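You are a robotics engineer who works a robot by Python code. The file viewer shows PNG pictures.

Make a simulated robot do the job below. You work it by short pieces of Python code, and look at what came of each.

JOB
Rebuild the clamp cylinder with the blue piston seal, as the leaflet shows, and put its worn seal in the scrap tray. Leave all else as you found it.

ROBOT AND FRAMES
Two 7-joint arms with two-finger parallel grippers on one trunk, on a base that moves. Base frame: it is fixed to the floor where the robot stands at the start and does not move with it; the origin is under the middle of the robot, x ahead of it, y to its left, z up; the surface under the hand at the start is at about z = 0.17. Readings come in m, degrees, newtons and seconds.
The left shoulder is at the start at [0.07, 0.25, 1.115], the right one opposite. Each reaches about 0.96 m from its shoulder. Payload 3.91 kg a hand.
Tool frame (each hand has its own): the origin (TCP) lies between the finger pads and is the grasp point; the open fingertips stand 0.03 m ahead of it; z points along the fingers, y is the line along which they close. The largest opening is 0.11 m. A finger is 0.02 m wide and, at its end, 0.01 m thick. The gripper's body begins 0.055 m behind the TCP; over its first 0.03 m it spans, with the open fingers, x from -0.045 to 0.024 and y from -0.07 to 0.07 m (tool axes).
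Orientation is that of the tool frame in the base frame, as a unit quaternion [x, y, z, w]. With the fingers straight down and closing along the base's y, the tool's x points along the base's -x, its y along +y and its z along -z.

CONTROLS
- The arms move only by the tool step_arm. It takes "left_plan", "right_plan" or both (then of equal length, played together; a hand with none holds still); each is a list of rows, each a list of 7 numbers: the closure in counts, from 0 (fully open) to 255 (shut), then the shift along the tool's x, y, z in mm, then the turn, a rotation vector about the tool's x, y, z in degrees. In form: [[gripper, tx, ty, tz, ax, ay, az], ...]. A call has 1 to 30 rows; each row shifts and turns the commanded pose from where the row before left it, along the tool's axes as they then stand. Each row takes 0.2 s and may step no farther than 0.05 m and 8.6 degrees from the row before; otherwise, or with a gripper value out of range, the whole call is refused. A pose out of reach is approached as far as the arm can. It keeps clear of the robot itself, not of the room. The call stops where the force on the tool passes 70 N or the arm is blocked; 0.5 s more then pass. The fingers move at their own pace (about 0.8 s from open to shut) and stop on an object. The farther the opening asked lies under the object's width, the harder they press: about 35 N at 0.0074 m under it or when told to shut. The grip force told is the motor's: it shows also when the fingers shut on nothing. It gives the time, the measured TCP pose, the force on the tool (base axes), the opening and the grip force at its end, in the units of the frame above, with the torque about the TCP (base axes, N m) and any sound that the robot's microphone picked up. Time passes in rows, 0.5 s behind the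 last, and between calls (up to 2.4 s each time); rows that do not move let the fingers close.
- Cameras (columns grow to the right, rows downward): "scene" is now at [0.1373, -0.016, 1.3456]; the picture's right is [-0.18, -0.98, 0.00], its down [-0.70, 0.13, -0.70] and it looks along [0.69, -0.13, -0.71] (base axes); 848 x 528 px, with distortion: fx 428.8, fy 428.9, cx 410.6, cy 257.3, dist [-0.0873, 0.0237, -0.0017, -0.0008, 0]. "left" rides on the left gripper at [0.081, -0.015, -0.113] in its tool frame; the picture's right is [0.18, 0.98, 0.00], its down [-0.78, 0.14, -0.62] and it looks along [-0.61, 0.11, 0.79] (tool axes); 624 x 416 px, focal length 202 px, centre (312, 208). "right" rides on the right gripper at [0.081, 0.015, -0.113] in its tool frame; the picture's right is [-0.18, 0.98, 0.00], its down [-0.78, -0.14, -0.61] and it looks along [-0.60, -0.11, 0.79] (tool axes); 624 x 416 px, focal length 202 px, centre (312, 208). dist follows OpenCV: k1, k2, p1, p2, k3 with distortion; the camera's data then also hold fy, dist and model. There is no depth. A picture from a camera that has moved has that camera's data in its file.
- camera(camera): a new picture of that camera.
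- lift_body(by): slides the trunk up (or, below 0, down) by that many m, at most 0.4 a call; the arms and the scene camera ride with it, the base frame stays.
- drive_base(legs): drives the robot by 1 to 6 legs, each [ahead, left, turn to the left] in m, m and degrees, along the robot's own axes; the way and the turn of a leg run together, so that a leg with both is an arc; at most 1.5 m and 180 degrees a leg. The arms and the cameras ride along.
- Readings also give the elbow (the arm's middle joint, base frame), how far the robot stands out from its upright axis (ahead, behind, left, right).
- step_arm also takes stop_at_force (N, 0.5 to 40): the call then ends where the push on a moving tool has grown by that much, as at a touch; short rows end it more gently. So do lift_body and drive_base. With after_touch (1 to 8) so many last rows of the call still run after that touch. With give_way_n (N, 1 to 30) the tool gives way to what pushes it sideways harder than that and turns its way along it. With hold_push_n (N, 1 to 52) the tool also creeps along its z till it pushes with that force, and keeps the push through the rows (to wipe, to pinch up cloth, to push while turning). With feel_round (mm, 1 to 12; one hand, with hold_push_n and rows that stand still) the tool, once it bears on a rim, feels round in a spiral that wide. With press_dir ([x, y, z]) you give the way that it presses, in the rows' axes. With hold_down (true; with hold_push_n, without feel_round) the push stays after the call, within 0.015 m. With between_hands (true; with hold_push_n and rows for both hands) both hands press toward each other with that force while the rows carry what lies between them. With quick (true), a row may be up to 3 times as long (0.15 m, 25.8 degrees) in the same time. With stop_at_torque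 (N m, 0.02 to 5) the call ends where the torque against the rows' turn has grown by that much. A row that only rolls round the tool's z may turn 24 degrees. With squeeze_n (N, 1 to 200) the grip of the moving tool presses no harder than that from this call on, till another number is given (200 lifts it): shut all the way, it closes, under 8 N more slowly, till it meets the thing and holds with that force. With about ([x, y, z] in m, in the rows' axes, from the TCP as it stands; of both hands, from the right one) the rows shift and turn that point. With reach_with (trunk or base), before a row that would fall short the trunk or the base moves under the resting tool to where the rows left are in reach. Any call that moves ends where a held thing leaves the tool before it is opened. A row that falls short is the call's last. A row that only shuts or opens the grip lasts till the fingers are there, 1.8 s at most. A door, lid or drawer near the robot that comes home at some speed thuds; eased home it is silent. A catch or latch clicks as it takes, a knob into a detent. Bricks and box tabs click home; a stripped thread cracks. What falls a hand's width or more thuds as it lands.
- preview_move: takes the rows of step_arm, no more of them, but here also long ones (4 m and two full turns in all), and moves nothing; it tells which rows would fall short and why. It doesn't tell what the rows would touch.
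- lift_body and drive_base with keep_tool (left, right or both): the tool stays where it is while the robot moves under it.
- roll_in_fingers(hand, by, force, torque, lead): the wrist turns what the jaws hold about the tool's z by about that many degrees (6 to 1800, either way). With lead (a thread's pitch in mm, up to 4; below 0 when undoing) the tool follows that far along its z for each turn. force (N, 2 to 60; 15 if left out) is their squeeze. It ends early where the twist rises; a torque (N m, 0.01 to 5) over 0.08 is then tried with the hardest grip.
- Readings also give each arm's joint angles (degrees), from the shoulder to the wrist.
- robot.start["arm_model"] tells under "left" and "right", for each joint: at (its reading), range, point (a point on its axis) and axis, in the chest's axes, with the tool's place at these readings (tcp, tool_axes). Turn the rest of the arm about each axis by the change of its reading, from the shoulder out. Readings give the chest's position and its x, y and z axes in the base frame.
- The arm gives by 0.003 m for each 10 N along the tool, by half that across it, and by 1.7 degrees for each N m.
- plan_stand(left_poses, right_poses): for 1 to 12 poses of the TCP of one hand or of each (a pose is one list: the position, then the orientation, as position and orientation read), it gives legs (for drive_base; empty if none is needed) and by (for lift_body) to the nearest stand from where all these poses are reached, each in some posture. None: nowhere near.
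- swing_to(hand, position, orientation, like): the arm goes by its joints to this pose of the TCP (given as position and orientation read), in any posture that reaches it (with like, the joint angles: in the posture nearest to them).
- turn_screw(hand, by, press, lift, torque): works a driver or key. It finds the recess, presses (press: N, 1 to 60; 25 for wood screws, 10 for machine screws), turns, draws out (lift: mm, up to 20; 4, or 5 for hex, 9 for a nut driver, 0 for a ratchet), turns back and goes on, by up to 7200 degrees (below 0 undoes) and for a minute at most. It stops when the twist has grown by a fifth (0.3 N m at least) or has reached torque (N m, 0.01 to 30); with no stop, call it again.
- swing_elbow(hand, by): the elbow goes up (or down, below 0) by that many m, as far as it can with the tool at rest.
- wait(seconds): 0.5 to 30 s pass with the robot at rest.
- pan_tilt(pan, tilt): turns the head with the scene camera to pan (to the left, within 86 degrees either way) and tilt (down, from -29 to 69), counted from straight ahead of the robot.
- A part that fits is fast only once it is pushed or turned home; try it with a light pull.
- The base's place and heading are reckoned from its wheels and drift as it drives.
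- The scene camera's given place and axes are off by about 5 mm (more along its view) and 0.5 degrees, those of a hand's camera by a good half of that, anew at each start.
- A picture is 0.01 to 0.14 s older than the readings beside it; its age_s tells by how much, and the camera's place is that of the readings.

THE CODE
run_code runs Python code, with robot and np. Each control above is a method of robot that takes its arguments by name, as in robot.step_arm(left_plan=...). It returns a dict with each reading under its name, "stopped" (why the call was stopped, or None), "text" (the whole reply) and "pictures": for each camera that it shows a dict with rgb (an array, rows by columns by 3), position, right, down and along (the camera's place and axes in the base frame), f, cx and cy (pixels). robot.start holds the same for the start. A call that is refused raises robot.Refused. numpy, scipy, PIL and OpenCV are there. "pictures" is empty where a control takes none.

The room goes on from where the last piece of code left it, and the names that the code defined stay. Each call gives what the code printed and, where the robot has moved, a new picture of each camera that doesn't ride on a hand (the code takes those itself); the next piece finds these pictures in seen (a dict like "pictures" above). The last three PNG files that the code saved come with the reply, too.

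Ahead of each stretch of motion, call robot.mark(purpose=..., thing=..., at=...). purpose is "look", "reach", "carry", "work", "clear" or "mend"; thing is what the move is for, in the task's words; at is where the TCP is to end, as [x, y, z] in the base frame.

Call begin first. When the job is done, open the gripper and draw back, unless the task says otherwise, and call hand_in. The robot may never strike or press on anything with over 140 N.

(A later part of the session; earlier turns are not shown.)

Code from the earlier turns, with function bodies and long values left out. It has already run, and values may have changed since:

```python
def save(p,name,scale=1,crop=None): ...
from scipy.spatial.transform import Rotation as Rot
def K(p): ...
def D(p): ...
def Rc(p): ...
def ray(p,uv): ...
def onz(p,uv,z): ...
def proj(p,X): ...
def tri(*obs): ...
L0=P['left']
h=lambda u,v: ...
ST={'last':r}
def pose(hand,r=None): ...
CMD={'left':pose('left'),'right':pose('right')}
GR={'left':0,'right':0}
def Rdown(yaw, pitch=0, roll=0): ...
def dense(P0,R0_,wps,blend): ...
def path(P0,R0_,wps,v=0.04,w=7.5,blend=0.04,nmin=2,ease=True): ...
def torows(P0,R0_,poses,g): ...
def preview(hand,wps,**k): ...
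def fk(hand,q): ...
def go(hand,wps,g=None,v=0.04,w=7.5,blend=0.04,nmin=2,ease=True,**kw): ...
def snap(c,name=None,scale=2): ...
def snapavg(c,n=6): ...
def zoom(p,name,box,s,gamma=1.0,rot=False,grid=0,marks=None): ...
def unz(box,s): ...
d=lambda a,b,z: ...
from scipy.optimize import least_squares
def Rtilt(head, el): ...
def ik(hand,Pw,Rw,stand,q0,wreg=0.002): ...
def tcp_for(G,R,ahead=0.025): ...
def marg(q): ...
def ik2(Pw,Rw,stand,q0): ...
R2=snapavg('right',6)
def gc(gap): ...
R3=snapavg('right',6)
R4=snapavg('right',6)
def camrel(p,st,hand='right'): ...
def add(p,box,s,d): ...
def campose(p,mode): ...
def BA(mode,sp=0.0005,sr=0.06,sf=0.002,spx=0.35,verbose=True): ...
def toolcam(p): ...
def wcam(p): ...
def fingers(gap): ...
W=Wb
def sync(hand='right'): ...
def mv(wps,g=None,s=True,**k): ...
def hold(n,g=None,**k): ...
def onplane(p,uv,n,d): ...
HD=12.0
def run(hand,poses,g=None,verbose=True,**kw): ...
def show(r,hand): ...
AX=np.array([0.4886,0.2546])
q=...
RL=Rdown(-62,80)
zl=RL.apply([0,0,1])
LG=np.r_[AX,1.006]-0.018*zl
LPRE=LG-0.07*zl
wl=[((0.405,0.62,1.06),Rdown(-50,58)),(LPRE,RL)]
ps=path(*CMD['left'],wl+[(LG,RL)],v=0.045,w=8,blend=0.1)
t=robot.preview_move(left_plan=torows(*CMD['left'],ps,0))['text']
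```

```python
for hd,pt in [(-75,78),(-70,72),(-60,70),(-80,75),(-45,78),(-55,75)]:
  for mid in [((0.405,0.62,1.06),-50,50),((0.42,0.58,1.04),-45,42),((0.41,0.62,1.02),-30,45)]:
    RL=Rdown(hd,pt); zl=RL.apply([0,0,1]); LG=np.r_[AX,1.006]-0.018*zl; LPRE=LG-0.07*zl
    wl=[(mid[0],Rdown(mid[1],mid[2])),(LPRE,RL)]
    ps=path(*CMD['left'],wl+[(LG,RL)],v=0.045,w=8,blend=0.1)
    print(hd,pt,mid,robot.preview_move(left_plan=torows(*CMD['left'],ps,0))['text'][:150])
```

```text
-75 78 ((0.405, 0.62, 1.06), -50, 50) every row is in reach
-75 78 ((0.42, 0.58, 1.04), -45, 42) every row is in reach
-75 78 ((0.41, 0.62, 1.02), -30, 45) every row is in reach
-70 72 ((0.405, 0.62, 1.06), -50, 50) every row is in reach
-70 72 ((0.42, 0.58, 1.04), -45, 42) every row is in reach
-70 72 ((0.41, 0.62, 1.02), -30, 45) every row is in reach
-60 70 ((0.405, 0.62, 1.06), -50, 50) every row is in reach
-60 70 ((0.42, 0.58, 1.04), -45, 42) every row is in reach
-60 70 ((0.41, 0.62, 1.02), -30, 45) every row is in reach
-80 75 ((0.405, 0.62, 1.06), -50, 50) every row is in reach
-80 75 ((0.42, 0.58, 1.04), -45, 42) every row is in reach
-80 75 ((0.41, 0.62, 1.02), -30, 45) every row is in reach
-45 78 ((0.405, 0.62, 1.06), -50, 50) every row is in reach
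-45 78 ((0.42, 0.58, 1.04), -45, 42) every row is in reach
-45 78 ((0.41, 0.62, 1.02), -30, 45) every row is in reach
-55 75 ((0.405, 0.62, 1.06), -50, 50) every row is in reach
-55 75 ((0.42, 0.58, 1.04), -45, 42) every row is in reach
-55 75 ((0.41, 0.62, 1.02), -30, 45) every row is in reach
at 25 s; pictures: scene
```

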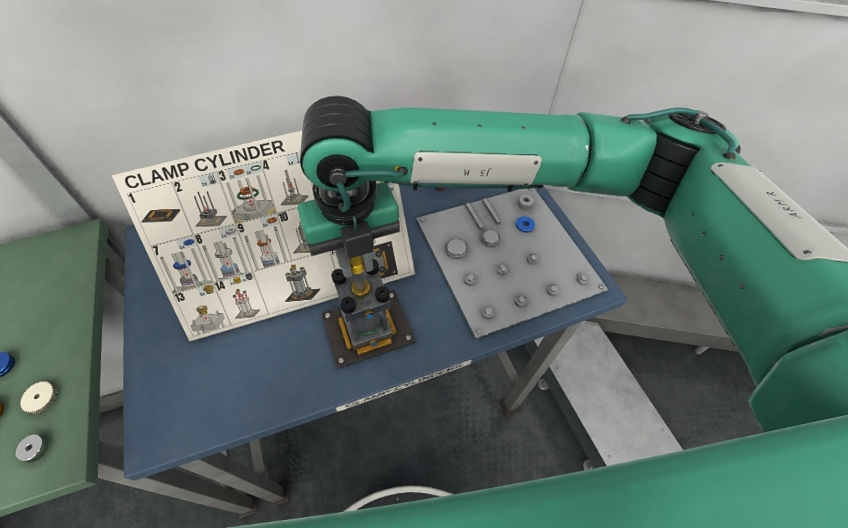

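```python
RL=Rdown(-75,78); zl=RL.apply([0,0,1]); LG=np.r_[AX,1.006]-0.018*zl; LPRE=LG-0.07*zl
wl=[((0.41,0.62,1.02),Rdown(-30,45)),(LPRE,RL)]
robot.mark(purpose="reach",thing="piston rod",at=LG.tolist())
r=go('left',wl,g=gc(0.034),v=0.045,w=8,blend=0.1)
L2=snapavg('left',4); zoom(L2,'a.png',(0,0,624,416),2,0.8,rot=True)
R6=snapavg('right',3); save(R6,'b.png',2)
```

```text
t 28.8 stopped None | pos [0.4647 0.3381 1.0264] head 104.9 el 168.1 | F [0.2, 0.9, 0.8] T [-0.02, 0.03, -0.01] gap 0.0339 grip 0.0 | J [ 52  60 -88 120  -7  11  61] chest z 1.3221
   meas-target mm [-1.6  0.4  2.1] deg [-0.05 -0.19 -0.11]
at 29 s; pictures: scene, a.png, b.png
```

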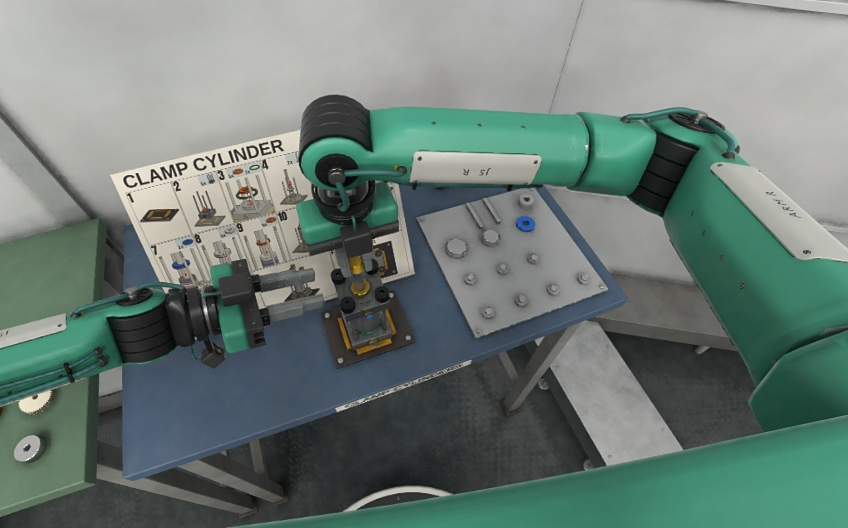

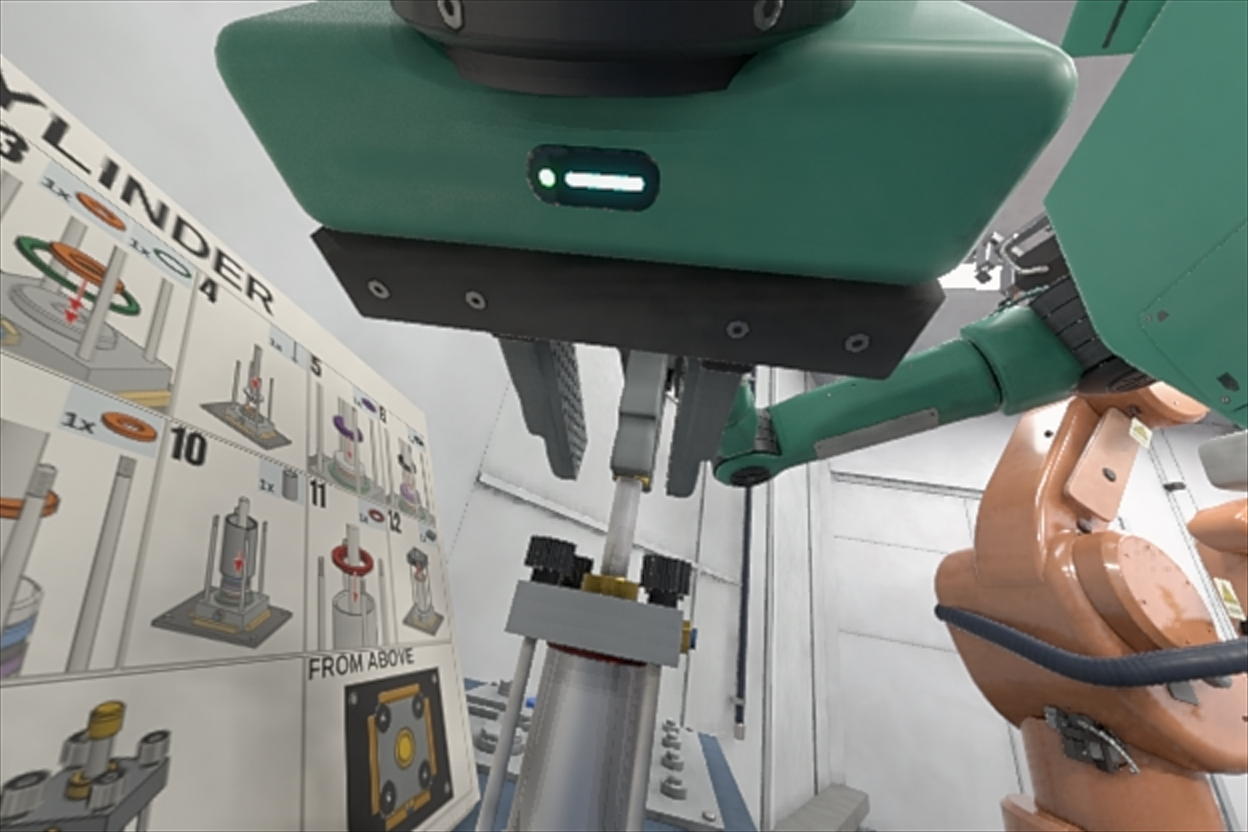

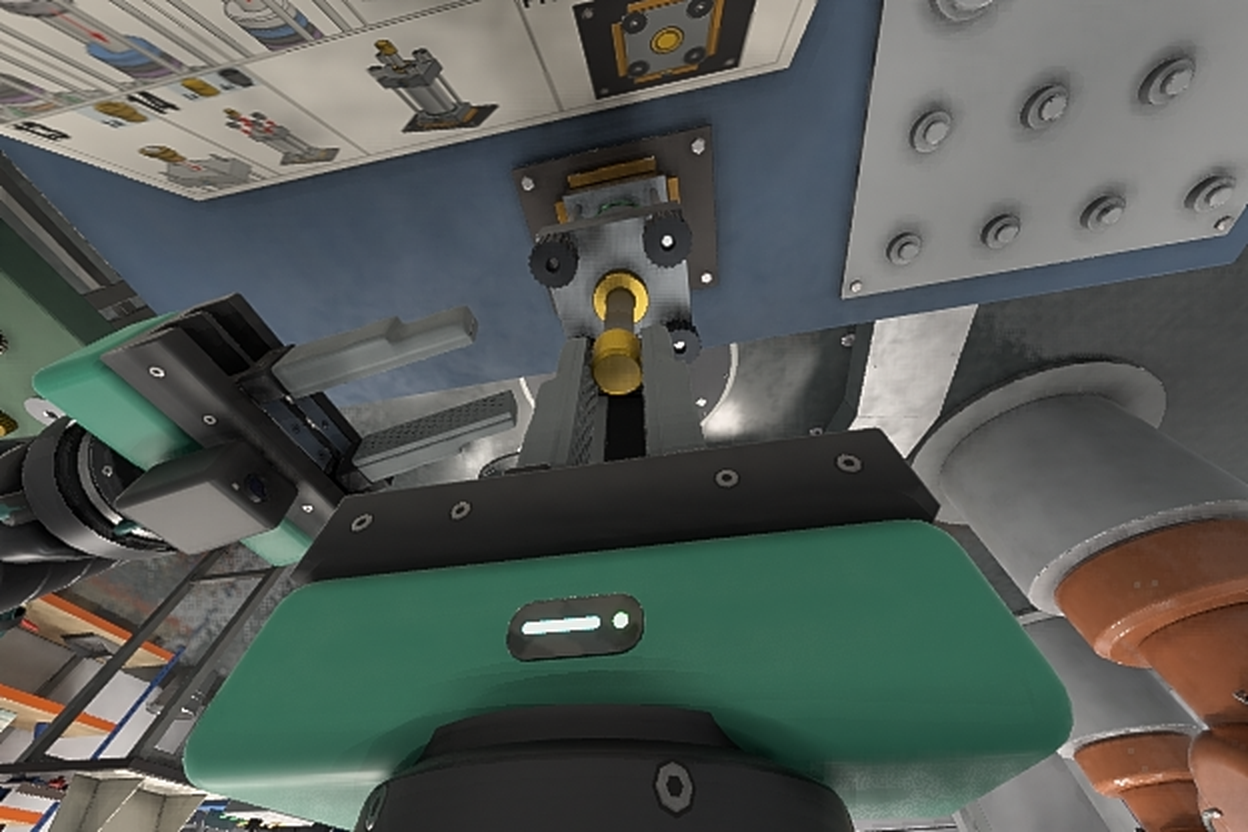

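```python
Pl,Rl=pose('left')
fl=[Pl+Rl.apply(f) for f in fingers(0.0339)]
zoom(R6,'a.png',(170,125,370,245),7,0.7,marks=[proj(wcam(R6),f) for f in fl])
LT0,_=camrel(L0,robot.start,'left'); LR0=Rot.from_matrix(pose('left',robot.start)[1].inv().apply(Rc(L0)).T); print(LT0)
def lcam(p,T=None,R=None,tool=False):
    T=LT0 if T is None else T; R=LR0 if R is None else R
    Pm,Rm=(np.zeros(3),Rot.identity()) if tool else pose('left',p['state'])
    q=dict(p); M=(Rm*R).as_matrix().T; q.update(position=Pm+Rm.apply(T),right=M[0],down=M[1],along=M[2]); return q
def circ(c,r,n=48,a0=0,a1=360): a=np.radians(np.linspace(a0,a1,n)); return np.array(c)+r*np.c_[np.cos(a),np.sin(a),0*a]
q=lcam(L2)
mk=[proj(lcam(L2,tool=True),f) for f in fingers(0.0339)]+[proj(q,circ(W[k],0.0108)) for k in ('nFL','nBL')]+[proj(q,circ(W['gl'],0.0135))]
Pr,Rr=pose('right'); mk+=[proj(q,Pr+Rr.apply(f)) for f in fingers(0.0192)]
zoom(L2,'b.png',(255,70,385,235),8,0.8,rot=True,marks=mk)
zoom(L2,'c.png',(255,70,385,235),8,0.7,rot=True)
```

```text
[ 0.0801 -0.0139 -0.1112]
at 29 s; pictures: a.png, b.png, c.png
```

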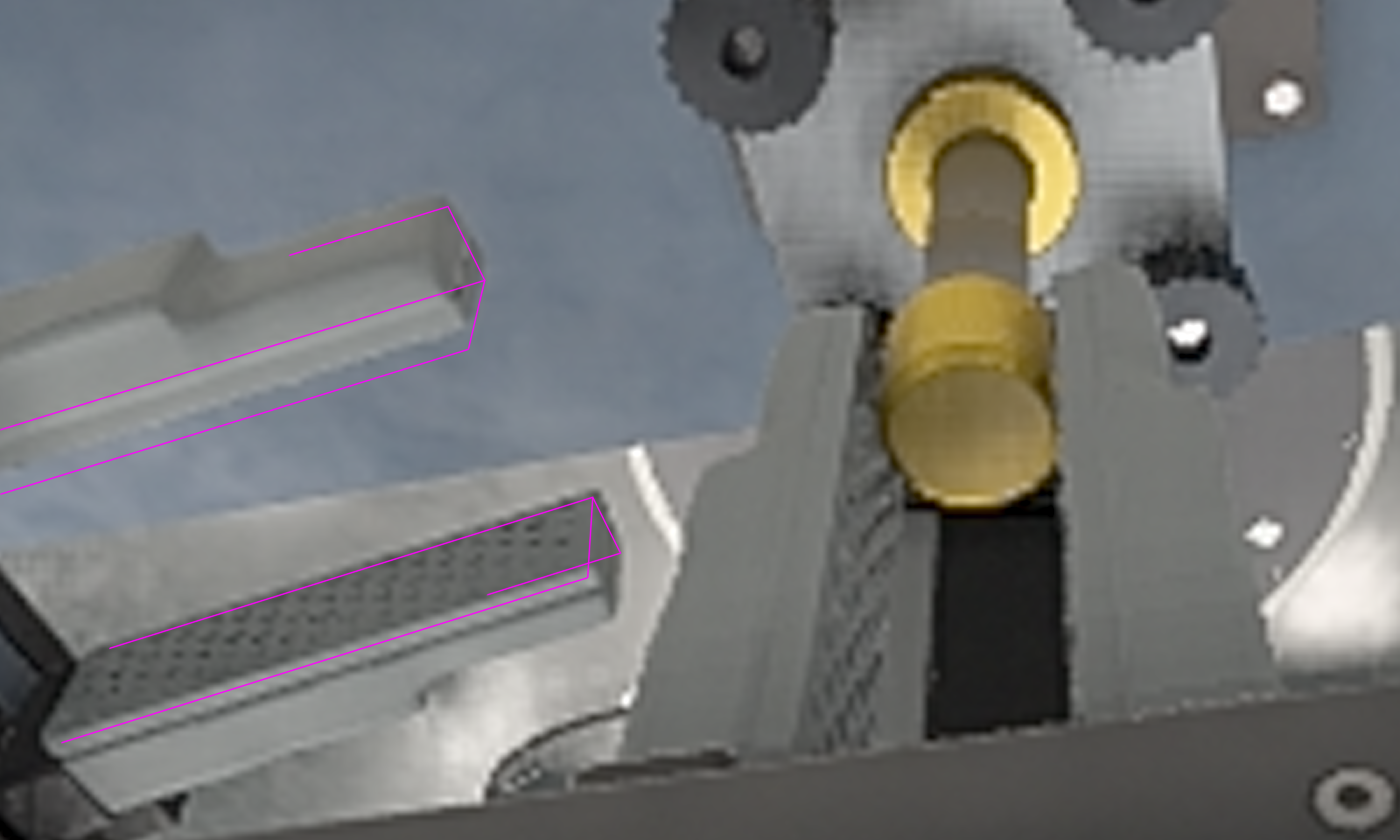

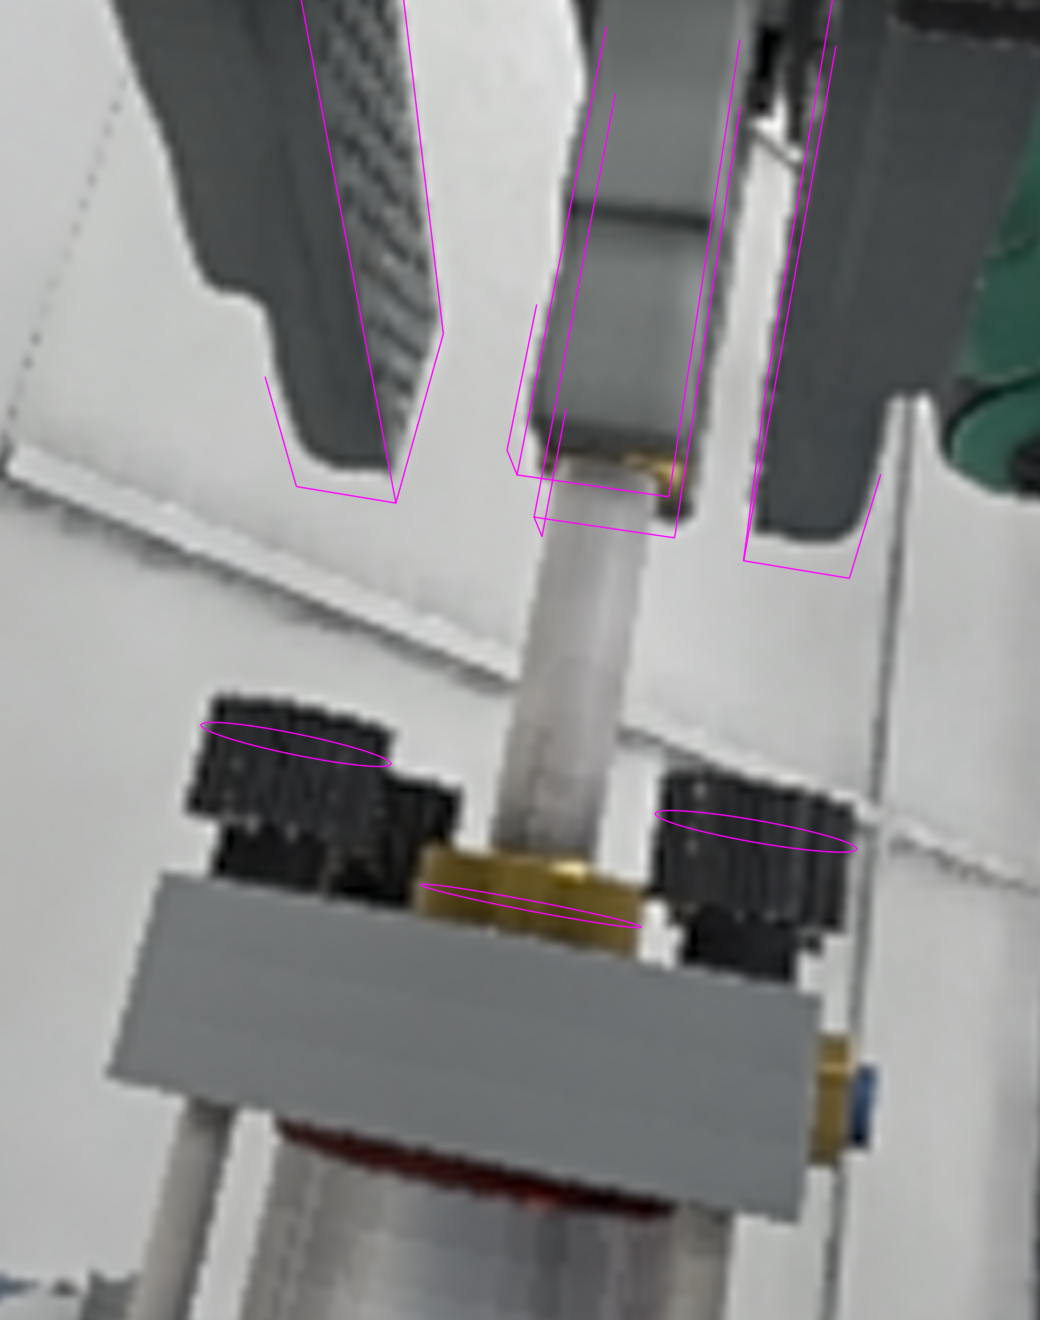

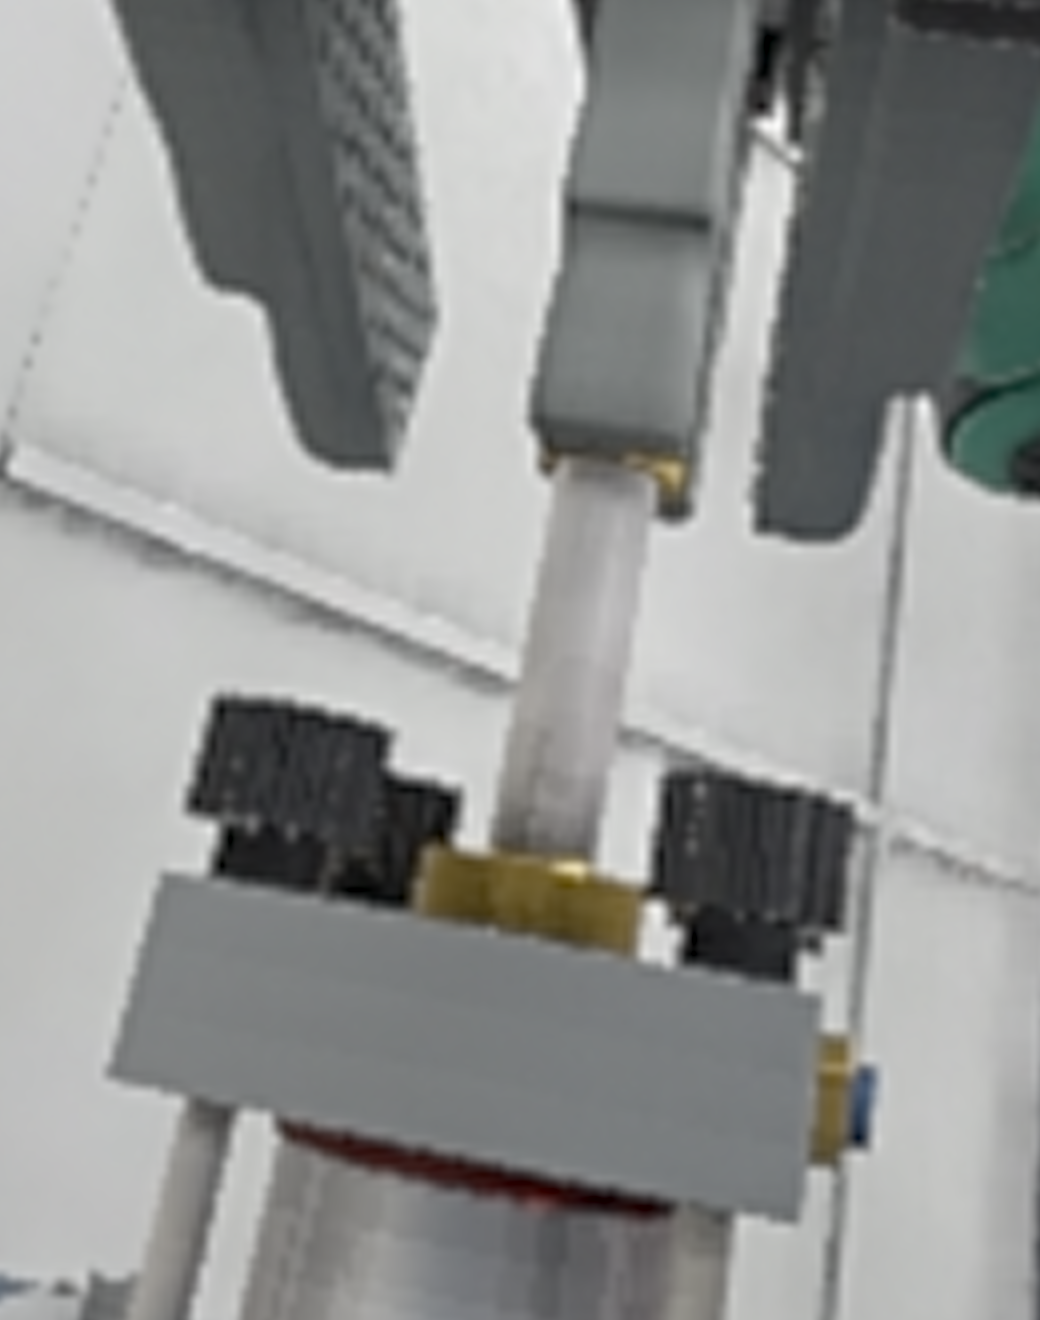

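```python
def unzr(box,s):
    u=unz(box,s); Wd,Hd=int((box[2]-box[0])*s),int((box[3]-box[1])*s); return lambda a,b:u(Wd-1-a,Hd-1-b)
u=unzr((255,70,385,235),8)
def fl_(x):
    c=lcam(L2,T=LT0+x,tool=True); e=[proj(c,[.01,.017,.03])-u(390,472),proj(c,[.01,-.017,.03])-u(754,535)]
    c=lcam(L2,T=LT0+x); e+=[proj(c,W['gl'])-u(535,868),proj(c,W['nBL'])-u(303,718),proj(c,W['nFL'])-u(760,793)]
    return np.r_[np.ravel(e)/0.5,x/0.003]
s=least_squares(fl_,np.zeros(3),x_scale=1e-3); print(s.x*1000,s.fun); LT0=LT0+s.x
def onaxisplane(c,uv,Pxy):
    n=np.r_[np.array(Pxy[:2])-c['position'][:2],0]; n/=np.linalg.norm(n); return onplane(c,uv,n,n[:2]@np.array(Pxy[:2]))
c=lcam(L2); tn=np.array([np.cos(np.radians(HD)),np.sin(np.radians(HD)),0]); tl=np.array([-tn[1],tn[0],0])
for n,uv in dict(ecTB=(162,875),ecTF=(820,997),ecBB=(110,1075),ecBF=(798,1222)).items():
    X=onplane(c,u(*uv),tl,tl[:2]@AX+0.034); print(n,X,(X[:2]-AX)@tn[:2])
for n,uv,Pp in [('knurl top',(662,772),W['nFL']),('knurl bot',(652,895),W['nFL']),('knurl bot2',(842,928),W['nFL']),('hub l',(683,940),W['nFL']),('hub r',(797,965),W['nFL']),('gland top',(423,847),AX),('gland r',(642,890),AX),('rod l',(512,700),AX),('rod r',(622,715),AX),('cap bot',(545,470),AX),('barrel l',(262,1200),AX),('red l',(277,1122),AX)]:
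    X=onaxisplane(c,u(*uv),Pp); print(n,X[2],np.linalg.norm(X[:2]-Pp[:2]))
sync('left'); LG2=LG+[-0.0005,0,0]
r=go('left',[(LG2,RL)],v=0.02)
L3=snapavg('left',3); zoom(L3,'a.png',(255,70,385,235),6,0.8,rot=True)
p=snapavg('right',3); zoom(p,'b.png',(230,110,370,230),7,0.7)
```

```text
[ 3.191  -0.127   0.6298] [-2.7809  0.3937  1.8029  2.0082  0.1558 -2.2341  0.2214  0.7957  0.7015 -1.6195  1.0637 -0.0423  0.2099]
ecTB [0.5151 0.295  0.9716] 0.03432553012807545
ecTF [0.4484 0.2808 0.9719] -0.03382710280963365
ecBB [0.515 0.295 0.953] 0.03418942494404226
ecBF [0.4484 0.2808 0.9528] -0.033855146269541135
knurl top 0.9911552556232756 0.010555447672247545
knurl bot 0.9787162330491761 0.00973205432457073
knurl bot2 0.9788947537844088 0.010232809347204948
hub l 0.974969288619304 0.005875102308644978
hub r 0.9746286368444703 0.006049680455560277
gland top 0.9808078148833201 0.01411911901989879
gland r 0.9806868506689265 0.013058228488687353
rod l 0.9998397550570935 0.00673118457467572
rod r 1.0005112636581406 0.0073500768859468615
cap bot 1.0302213775963773 0.008075893572495847
barrel l 0.9415417410042234 0.023958061234226915
red l 0.9492471567219936 0.024231237369896304
t 30.6 stopped None | pos [0.4865 0.271  1.0072] head 104.9 el 168.1 | F [-0.3, -0.1, -0.6] T [0.0, 0.01, -0.01] gap 0.0339 grip 0.0 | J [ 52  49 -90 115  -7   5  61] chest z 1.3221
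   meas-target mm [ 3.  -0.6 -2.5] deg [-0.08  0.04 -0.09]
at 31 s; pictures: scene, a.png, b.png
```

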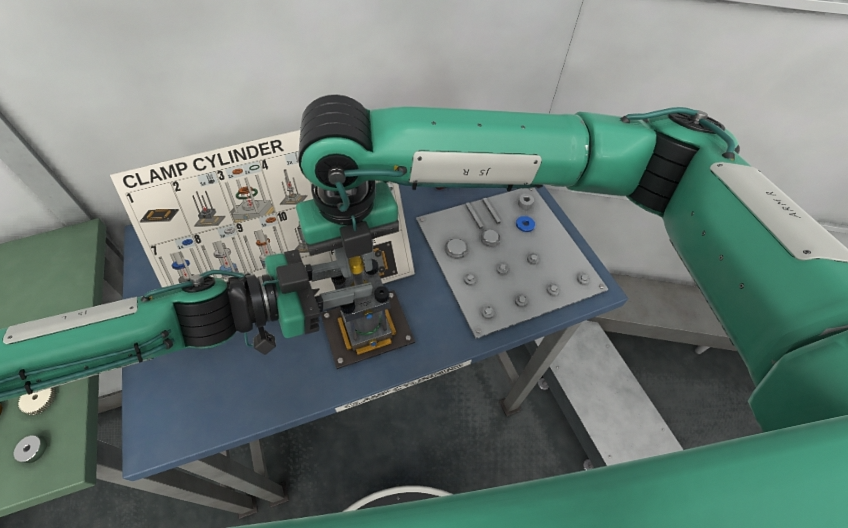

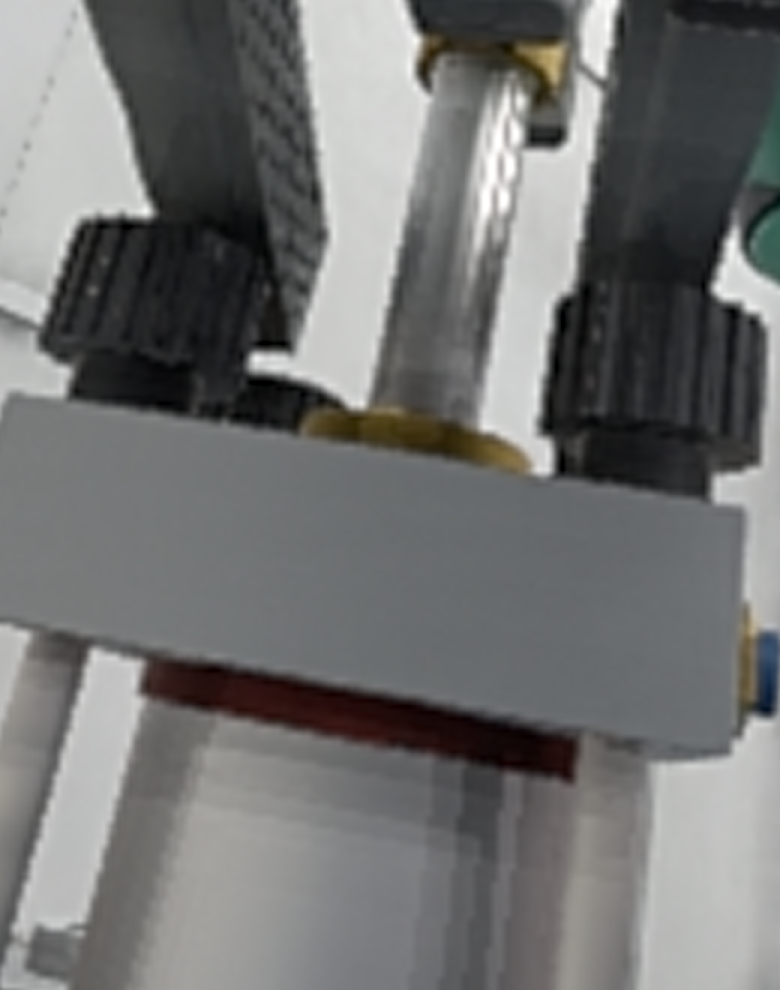

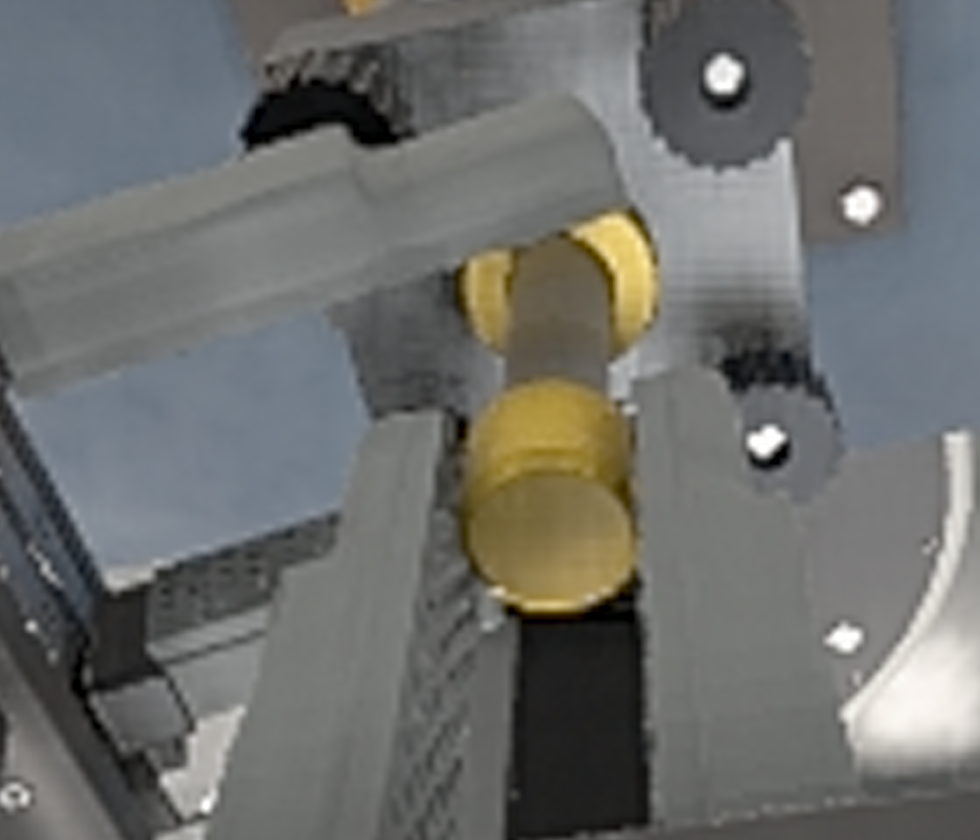

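```python
u=unzr((255,70,385,235),6); c=lcam(L3,tool=True)
for a,b in [((376,395),(479,415)),((432,75),(531,100))]:
    A=onplane(c,u(*a),[0,0,1],0.018);Bq=onplane(c,u(*b),[0,0,1],0.018); print(1000*(A+Bq)/2,1000*np.linalg.norm(A-Bq))
print('pad corner',1000*onplane(c,u(292,350),[0,0,1],0.03),'other pad edge',1000*onplane(c,u(582,280),[1,0,0],0.01))
Pl,Rl=pose('left'); print('by readings',1000*Rl.inv().apply(np.r_[AX,1.004]-Pl))
```

```text
[20.2669 -1.753  18.    ] 12.214943755954359
[-29.2219  -0.2664  18.    ] 14.589615123414907
pad corner [ 9.8183 18.2187 30.    ] other pad edge [ 10.     -17.1782   2.6283]
by readings [-0.256  -2.1882 16.696 ]
at 31 s; pictures: none, as the robot has not moved
```

```python
r=robot.step_arm(left_plan=[[gc(0.02),0,-1.8,0,0,0,0],[255,0,0,0,0,0,0]],squeeze_n=35); ST['last']=r; GR['left']=255; show(r,'left'); show(r,'right')
robot.mark(purpose="work",thing="yellow rod cap",at=[0.489,0.254,1.08])
r=mv([(CMD['right'][0]+[0,0,0.02],None)],s=False,v=0.004,stop_at_force=20,squeeze_n=30); show(r,'left')
L4=snapavg('left',3); zoom(L4,'a.png',(255,130,385,260),6,0.8,rot=True)
p=snapavg('right',3); zoom(p,'b.png',(250,110,370,230),7,0.7)
```

```text
t 31.2 stopped None | pos [0.4856 0.2718 1.0077] head 105.0 el 168.1 | F [0.1, -0.2, 0.2] T [-0.03, 0.01, 0.02] gap 0.0134 grip 35.1 | J [ 52  49 -90 115  -7   5  61] chest z 1.3221
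t 31.2 stopped None | pos [0.4895 0.2535 1.0599] head 11.7 el 90.0 | F [-0.1, -0.1, -1.7] T [0.02, 0.01, -0.02] gap 0.0192 grip 13.9 | J [  73   18  -82  107 -105   96   76] chest z 1.3221
t 33.1 stopped None | pos [0.4903 0.2537 1.0813] head 11.7 el 90.1 | F [-0.1, -0.3, 0.6] T [0.02, 0.01, -0.01] gap 0.0188 grip 26.7 | J [  75   17  -81  108 -103   98   76] chest z 1.3221
   >> heard: pop
   meas-target mm [0.4 0.2 1.2] deg [ 0.11  0.01 -0.35]
t 33.1 stopped None | pos [0.4857 0.2716 1.0079] head 105.1 el 168.0 | F [0.3, 0.7, 0.2] T [0.06, 0.0, 0.01] gap 0.0134 grip 34.9 | J [ 52  49 -90 115  -7   5  61] chest z 1.3221
   >> heard: pop
at 33 s; pictures: scene, a.png, b.png
```

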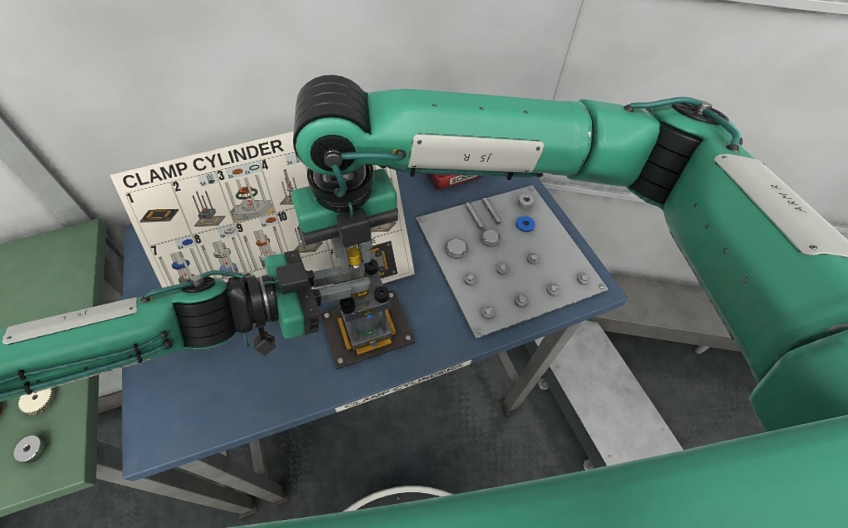

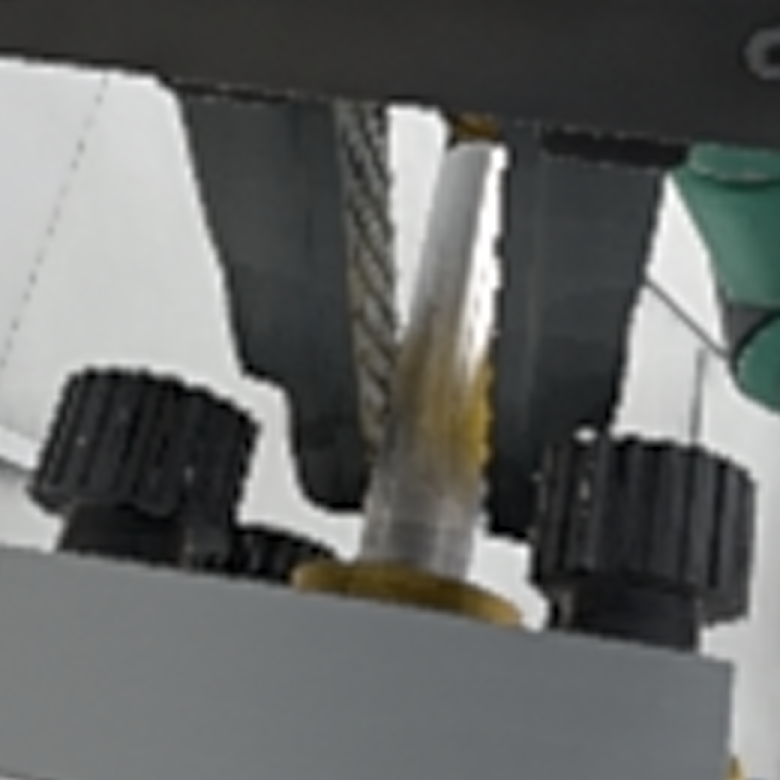

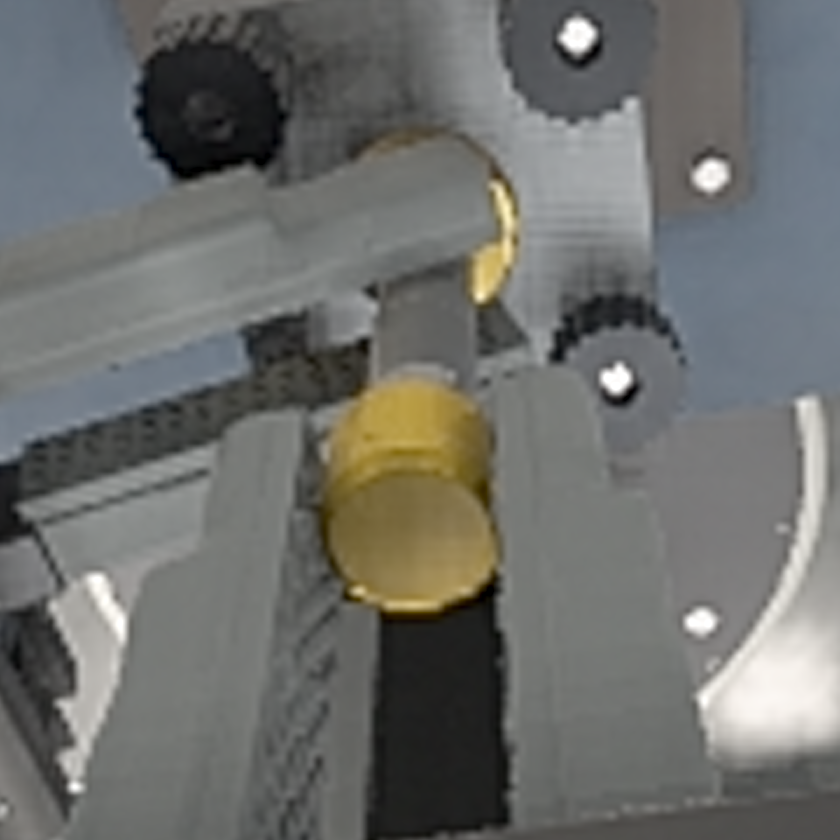

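```python
print('leaflet corner',tri((wcam(R3),h(725,266)),(wcam(R4),h(786,66)),(wcam(R2),h(816,262))),tri((wcam(R3),h(1158,379)),(wcam(R2),h(940,499))))
robot.mark(purpose="carry",thing="piston rod",at=[0.4856,0.2718,1.0017])
sync('left'); r=go('left',[(CMD['left'][0]+[0,0,-0.0055],None)],v=0.004,stop_at_force=5)
r=robot.step_arm(left_plan=[[255,0,0,0,0,0,0]]*5,squeeze_n=1); ST['last']=r; show(r,'left')
L5=snapavg('left',3); zoom(L5,'a.png',(255,130,385,260),6,0.8,rot=True)
p=snapavg('right',3); zoom(p,'b.png',(250,110,370,230),7,0.7)
```

```text
leaflet corner (array([0.5873, 0.1543, 0.8437]), [np.float64(1.4), np.float64(0.6), np.float64(0.8)]) (array([0.7318, 0.1873, 1.105 ]), [np.float64(1.7), np.float64(1.7)])
t 34.2 stopped None | pos [0.4842 0.2708 1.0016] head 105.1 el 168.0 | F [0.3, 0.2, 0.2] T [0.06, 0.01, -0.01] gap 0.0134 grip 34.8 | J [ 51  49 -90 114  -7   6  60] chest z 1.3221
   meas-target mm [-1.5 -0.8 -0.8] deg [0. 0. 0.]
t 35.2 stopped None | pos [0.4839 0.2707 1.0017] head 105.0 el 167.8 | F [-0.7, -0.2, 0.3] T [0.05, -0.07, 0.04] gap 0.0142 grip 3.5 | J [ 52  49 -90 114  -7   6  60] chest z 1.3221
at 35 s; pictures: scene, a.png, b.png
```

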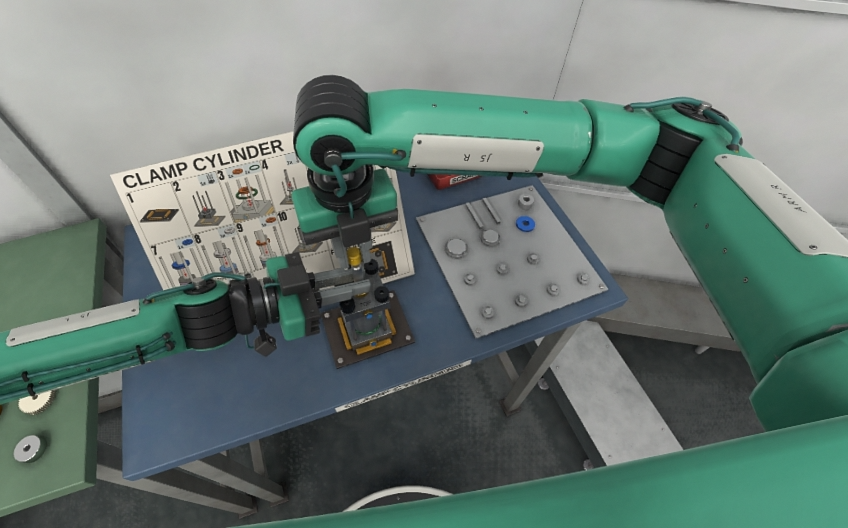

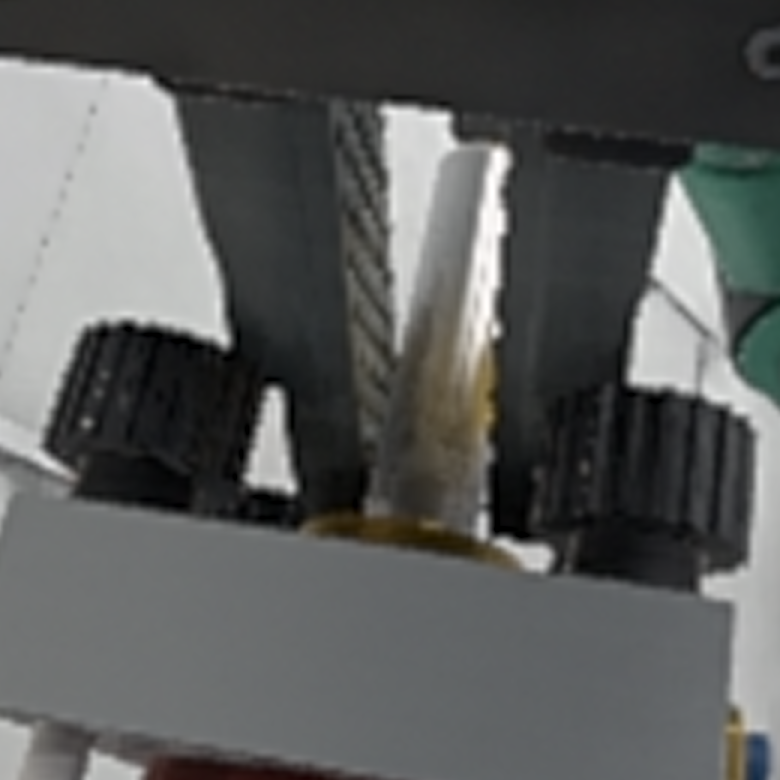

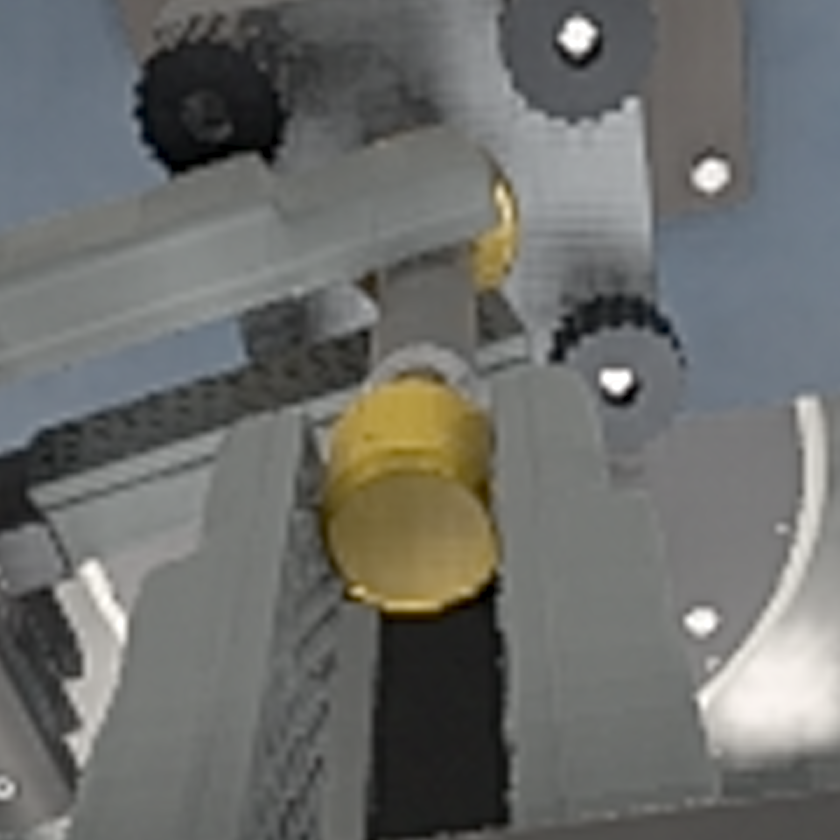

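```python
r=robot.wait(seconds=1.5); ST['last']=r; show(r,'left'); show(r,'right')
L5=snapavg('left',2); zoom(L5,'a.png',(255,130,385,260),5,0.8,rot=True)
```

```text
t 36.7 stopped None | pos [0.4839 0.2707 1.0017] head 104.9 el 167.7 | F [-0.6, 0.4, 0.1] T [0.01, -0.08, 0.01] gap 0.0142 grip 3.7 | J [ 52  49 -90 114  -7   6  60] chest z 1.3221
t 36.7 stopped None | pos [0.4902 0.2537 1.0812] head 11.7 el 90.1 | F [-0.8, 0.7, 0.0] T [-0.01, 0.02, 0.03] gap 0.0188 grip 26.7 | J [  75   17  -81  108 -103   98   76] chest z 1.3221
at 37 s; pictures: scene, a.png
```

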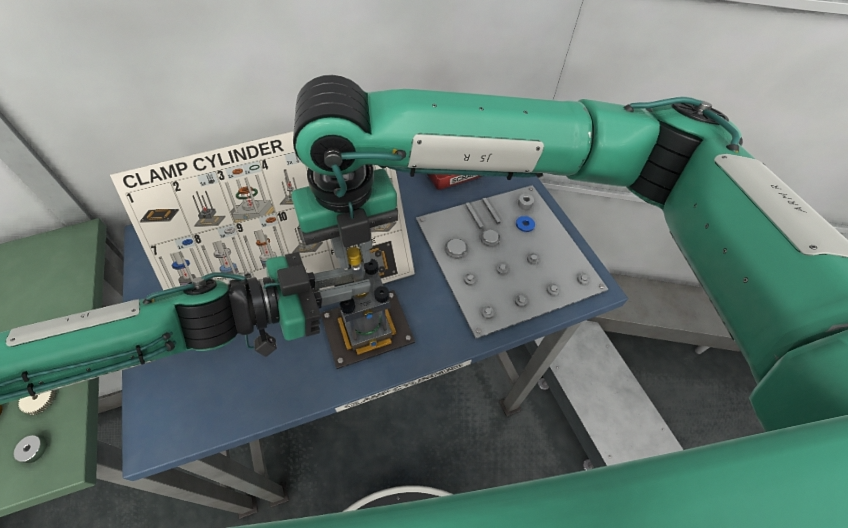

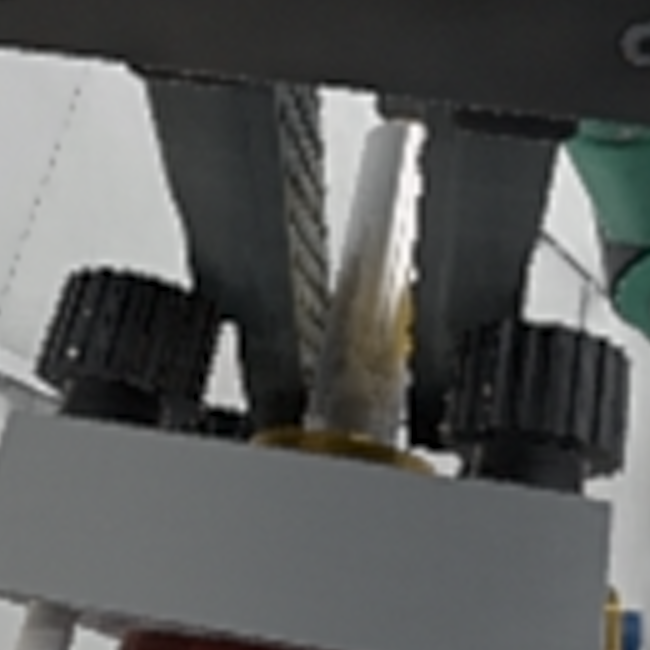

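```python
robot.mark(purpose="clear",thing="piston rod",at=[0.484,0.271,1.002])
r=robot.step_arm(left_plan=[[gc(0.019),0,0,0,0,0,0]]); ST['last']=r; GR['left']=gc(0.019); show(r,'left')
L5=snapavg('left',2); zoom(L5,'a.png',(255,130,385,260),5,0.8,rot=True)
p=snapavg('right',3); zoom(p,'b.png',(250,110,370,230),7,0.7)
```

```text
t 37.3 stopped None | pos [0.4838 0.2707 1.0019] head 105.0 el 167.8 | F [0.5, 0.2, -0.2] T [0.01, 0.0, -0.02] gap 0.0187 grip 0.0 | J [ 52  49 -90 114  -7   6  60] chest z 1.3221
at 37 s; pictures: scene, a.png, b.png
```

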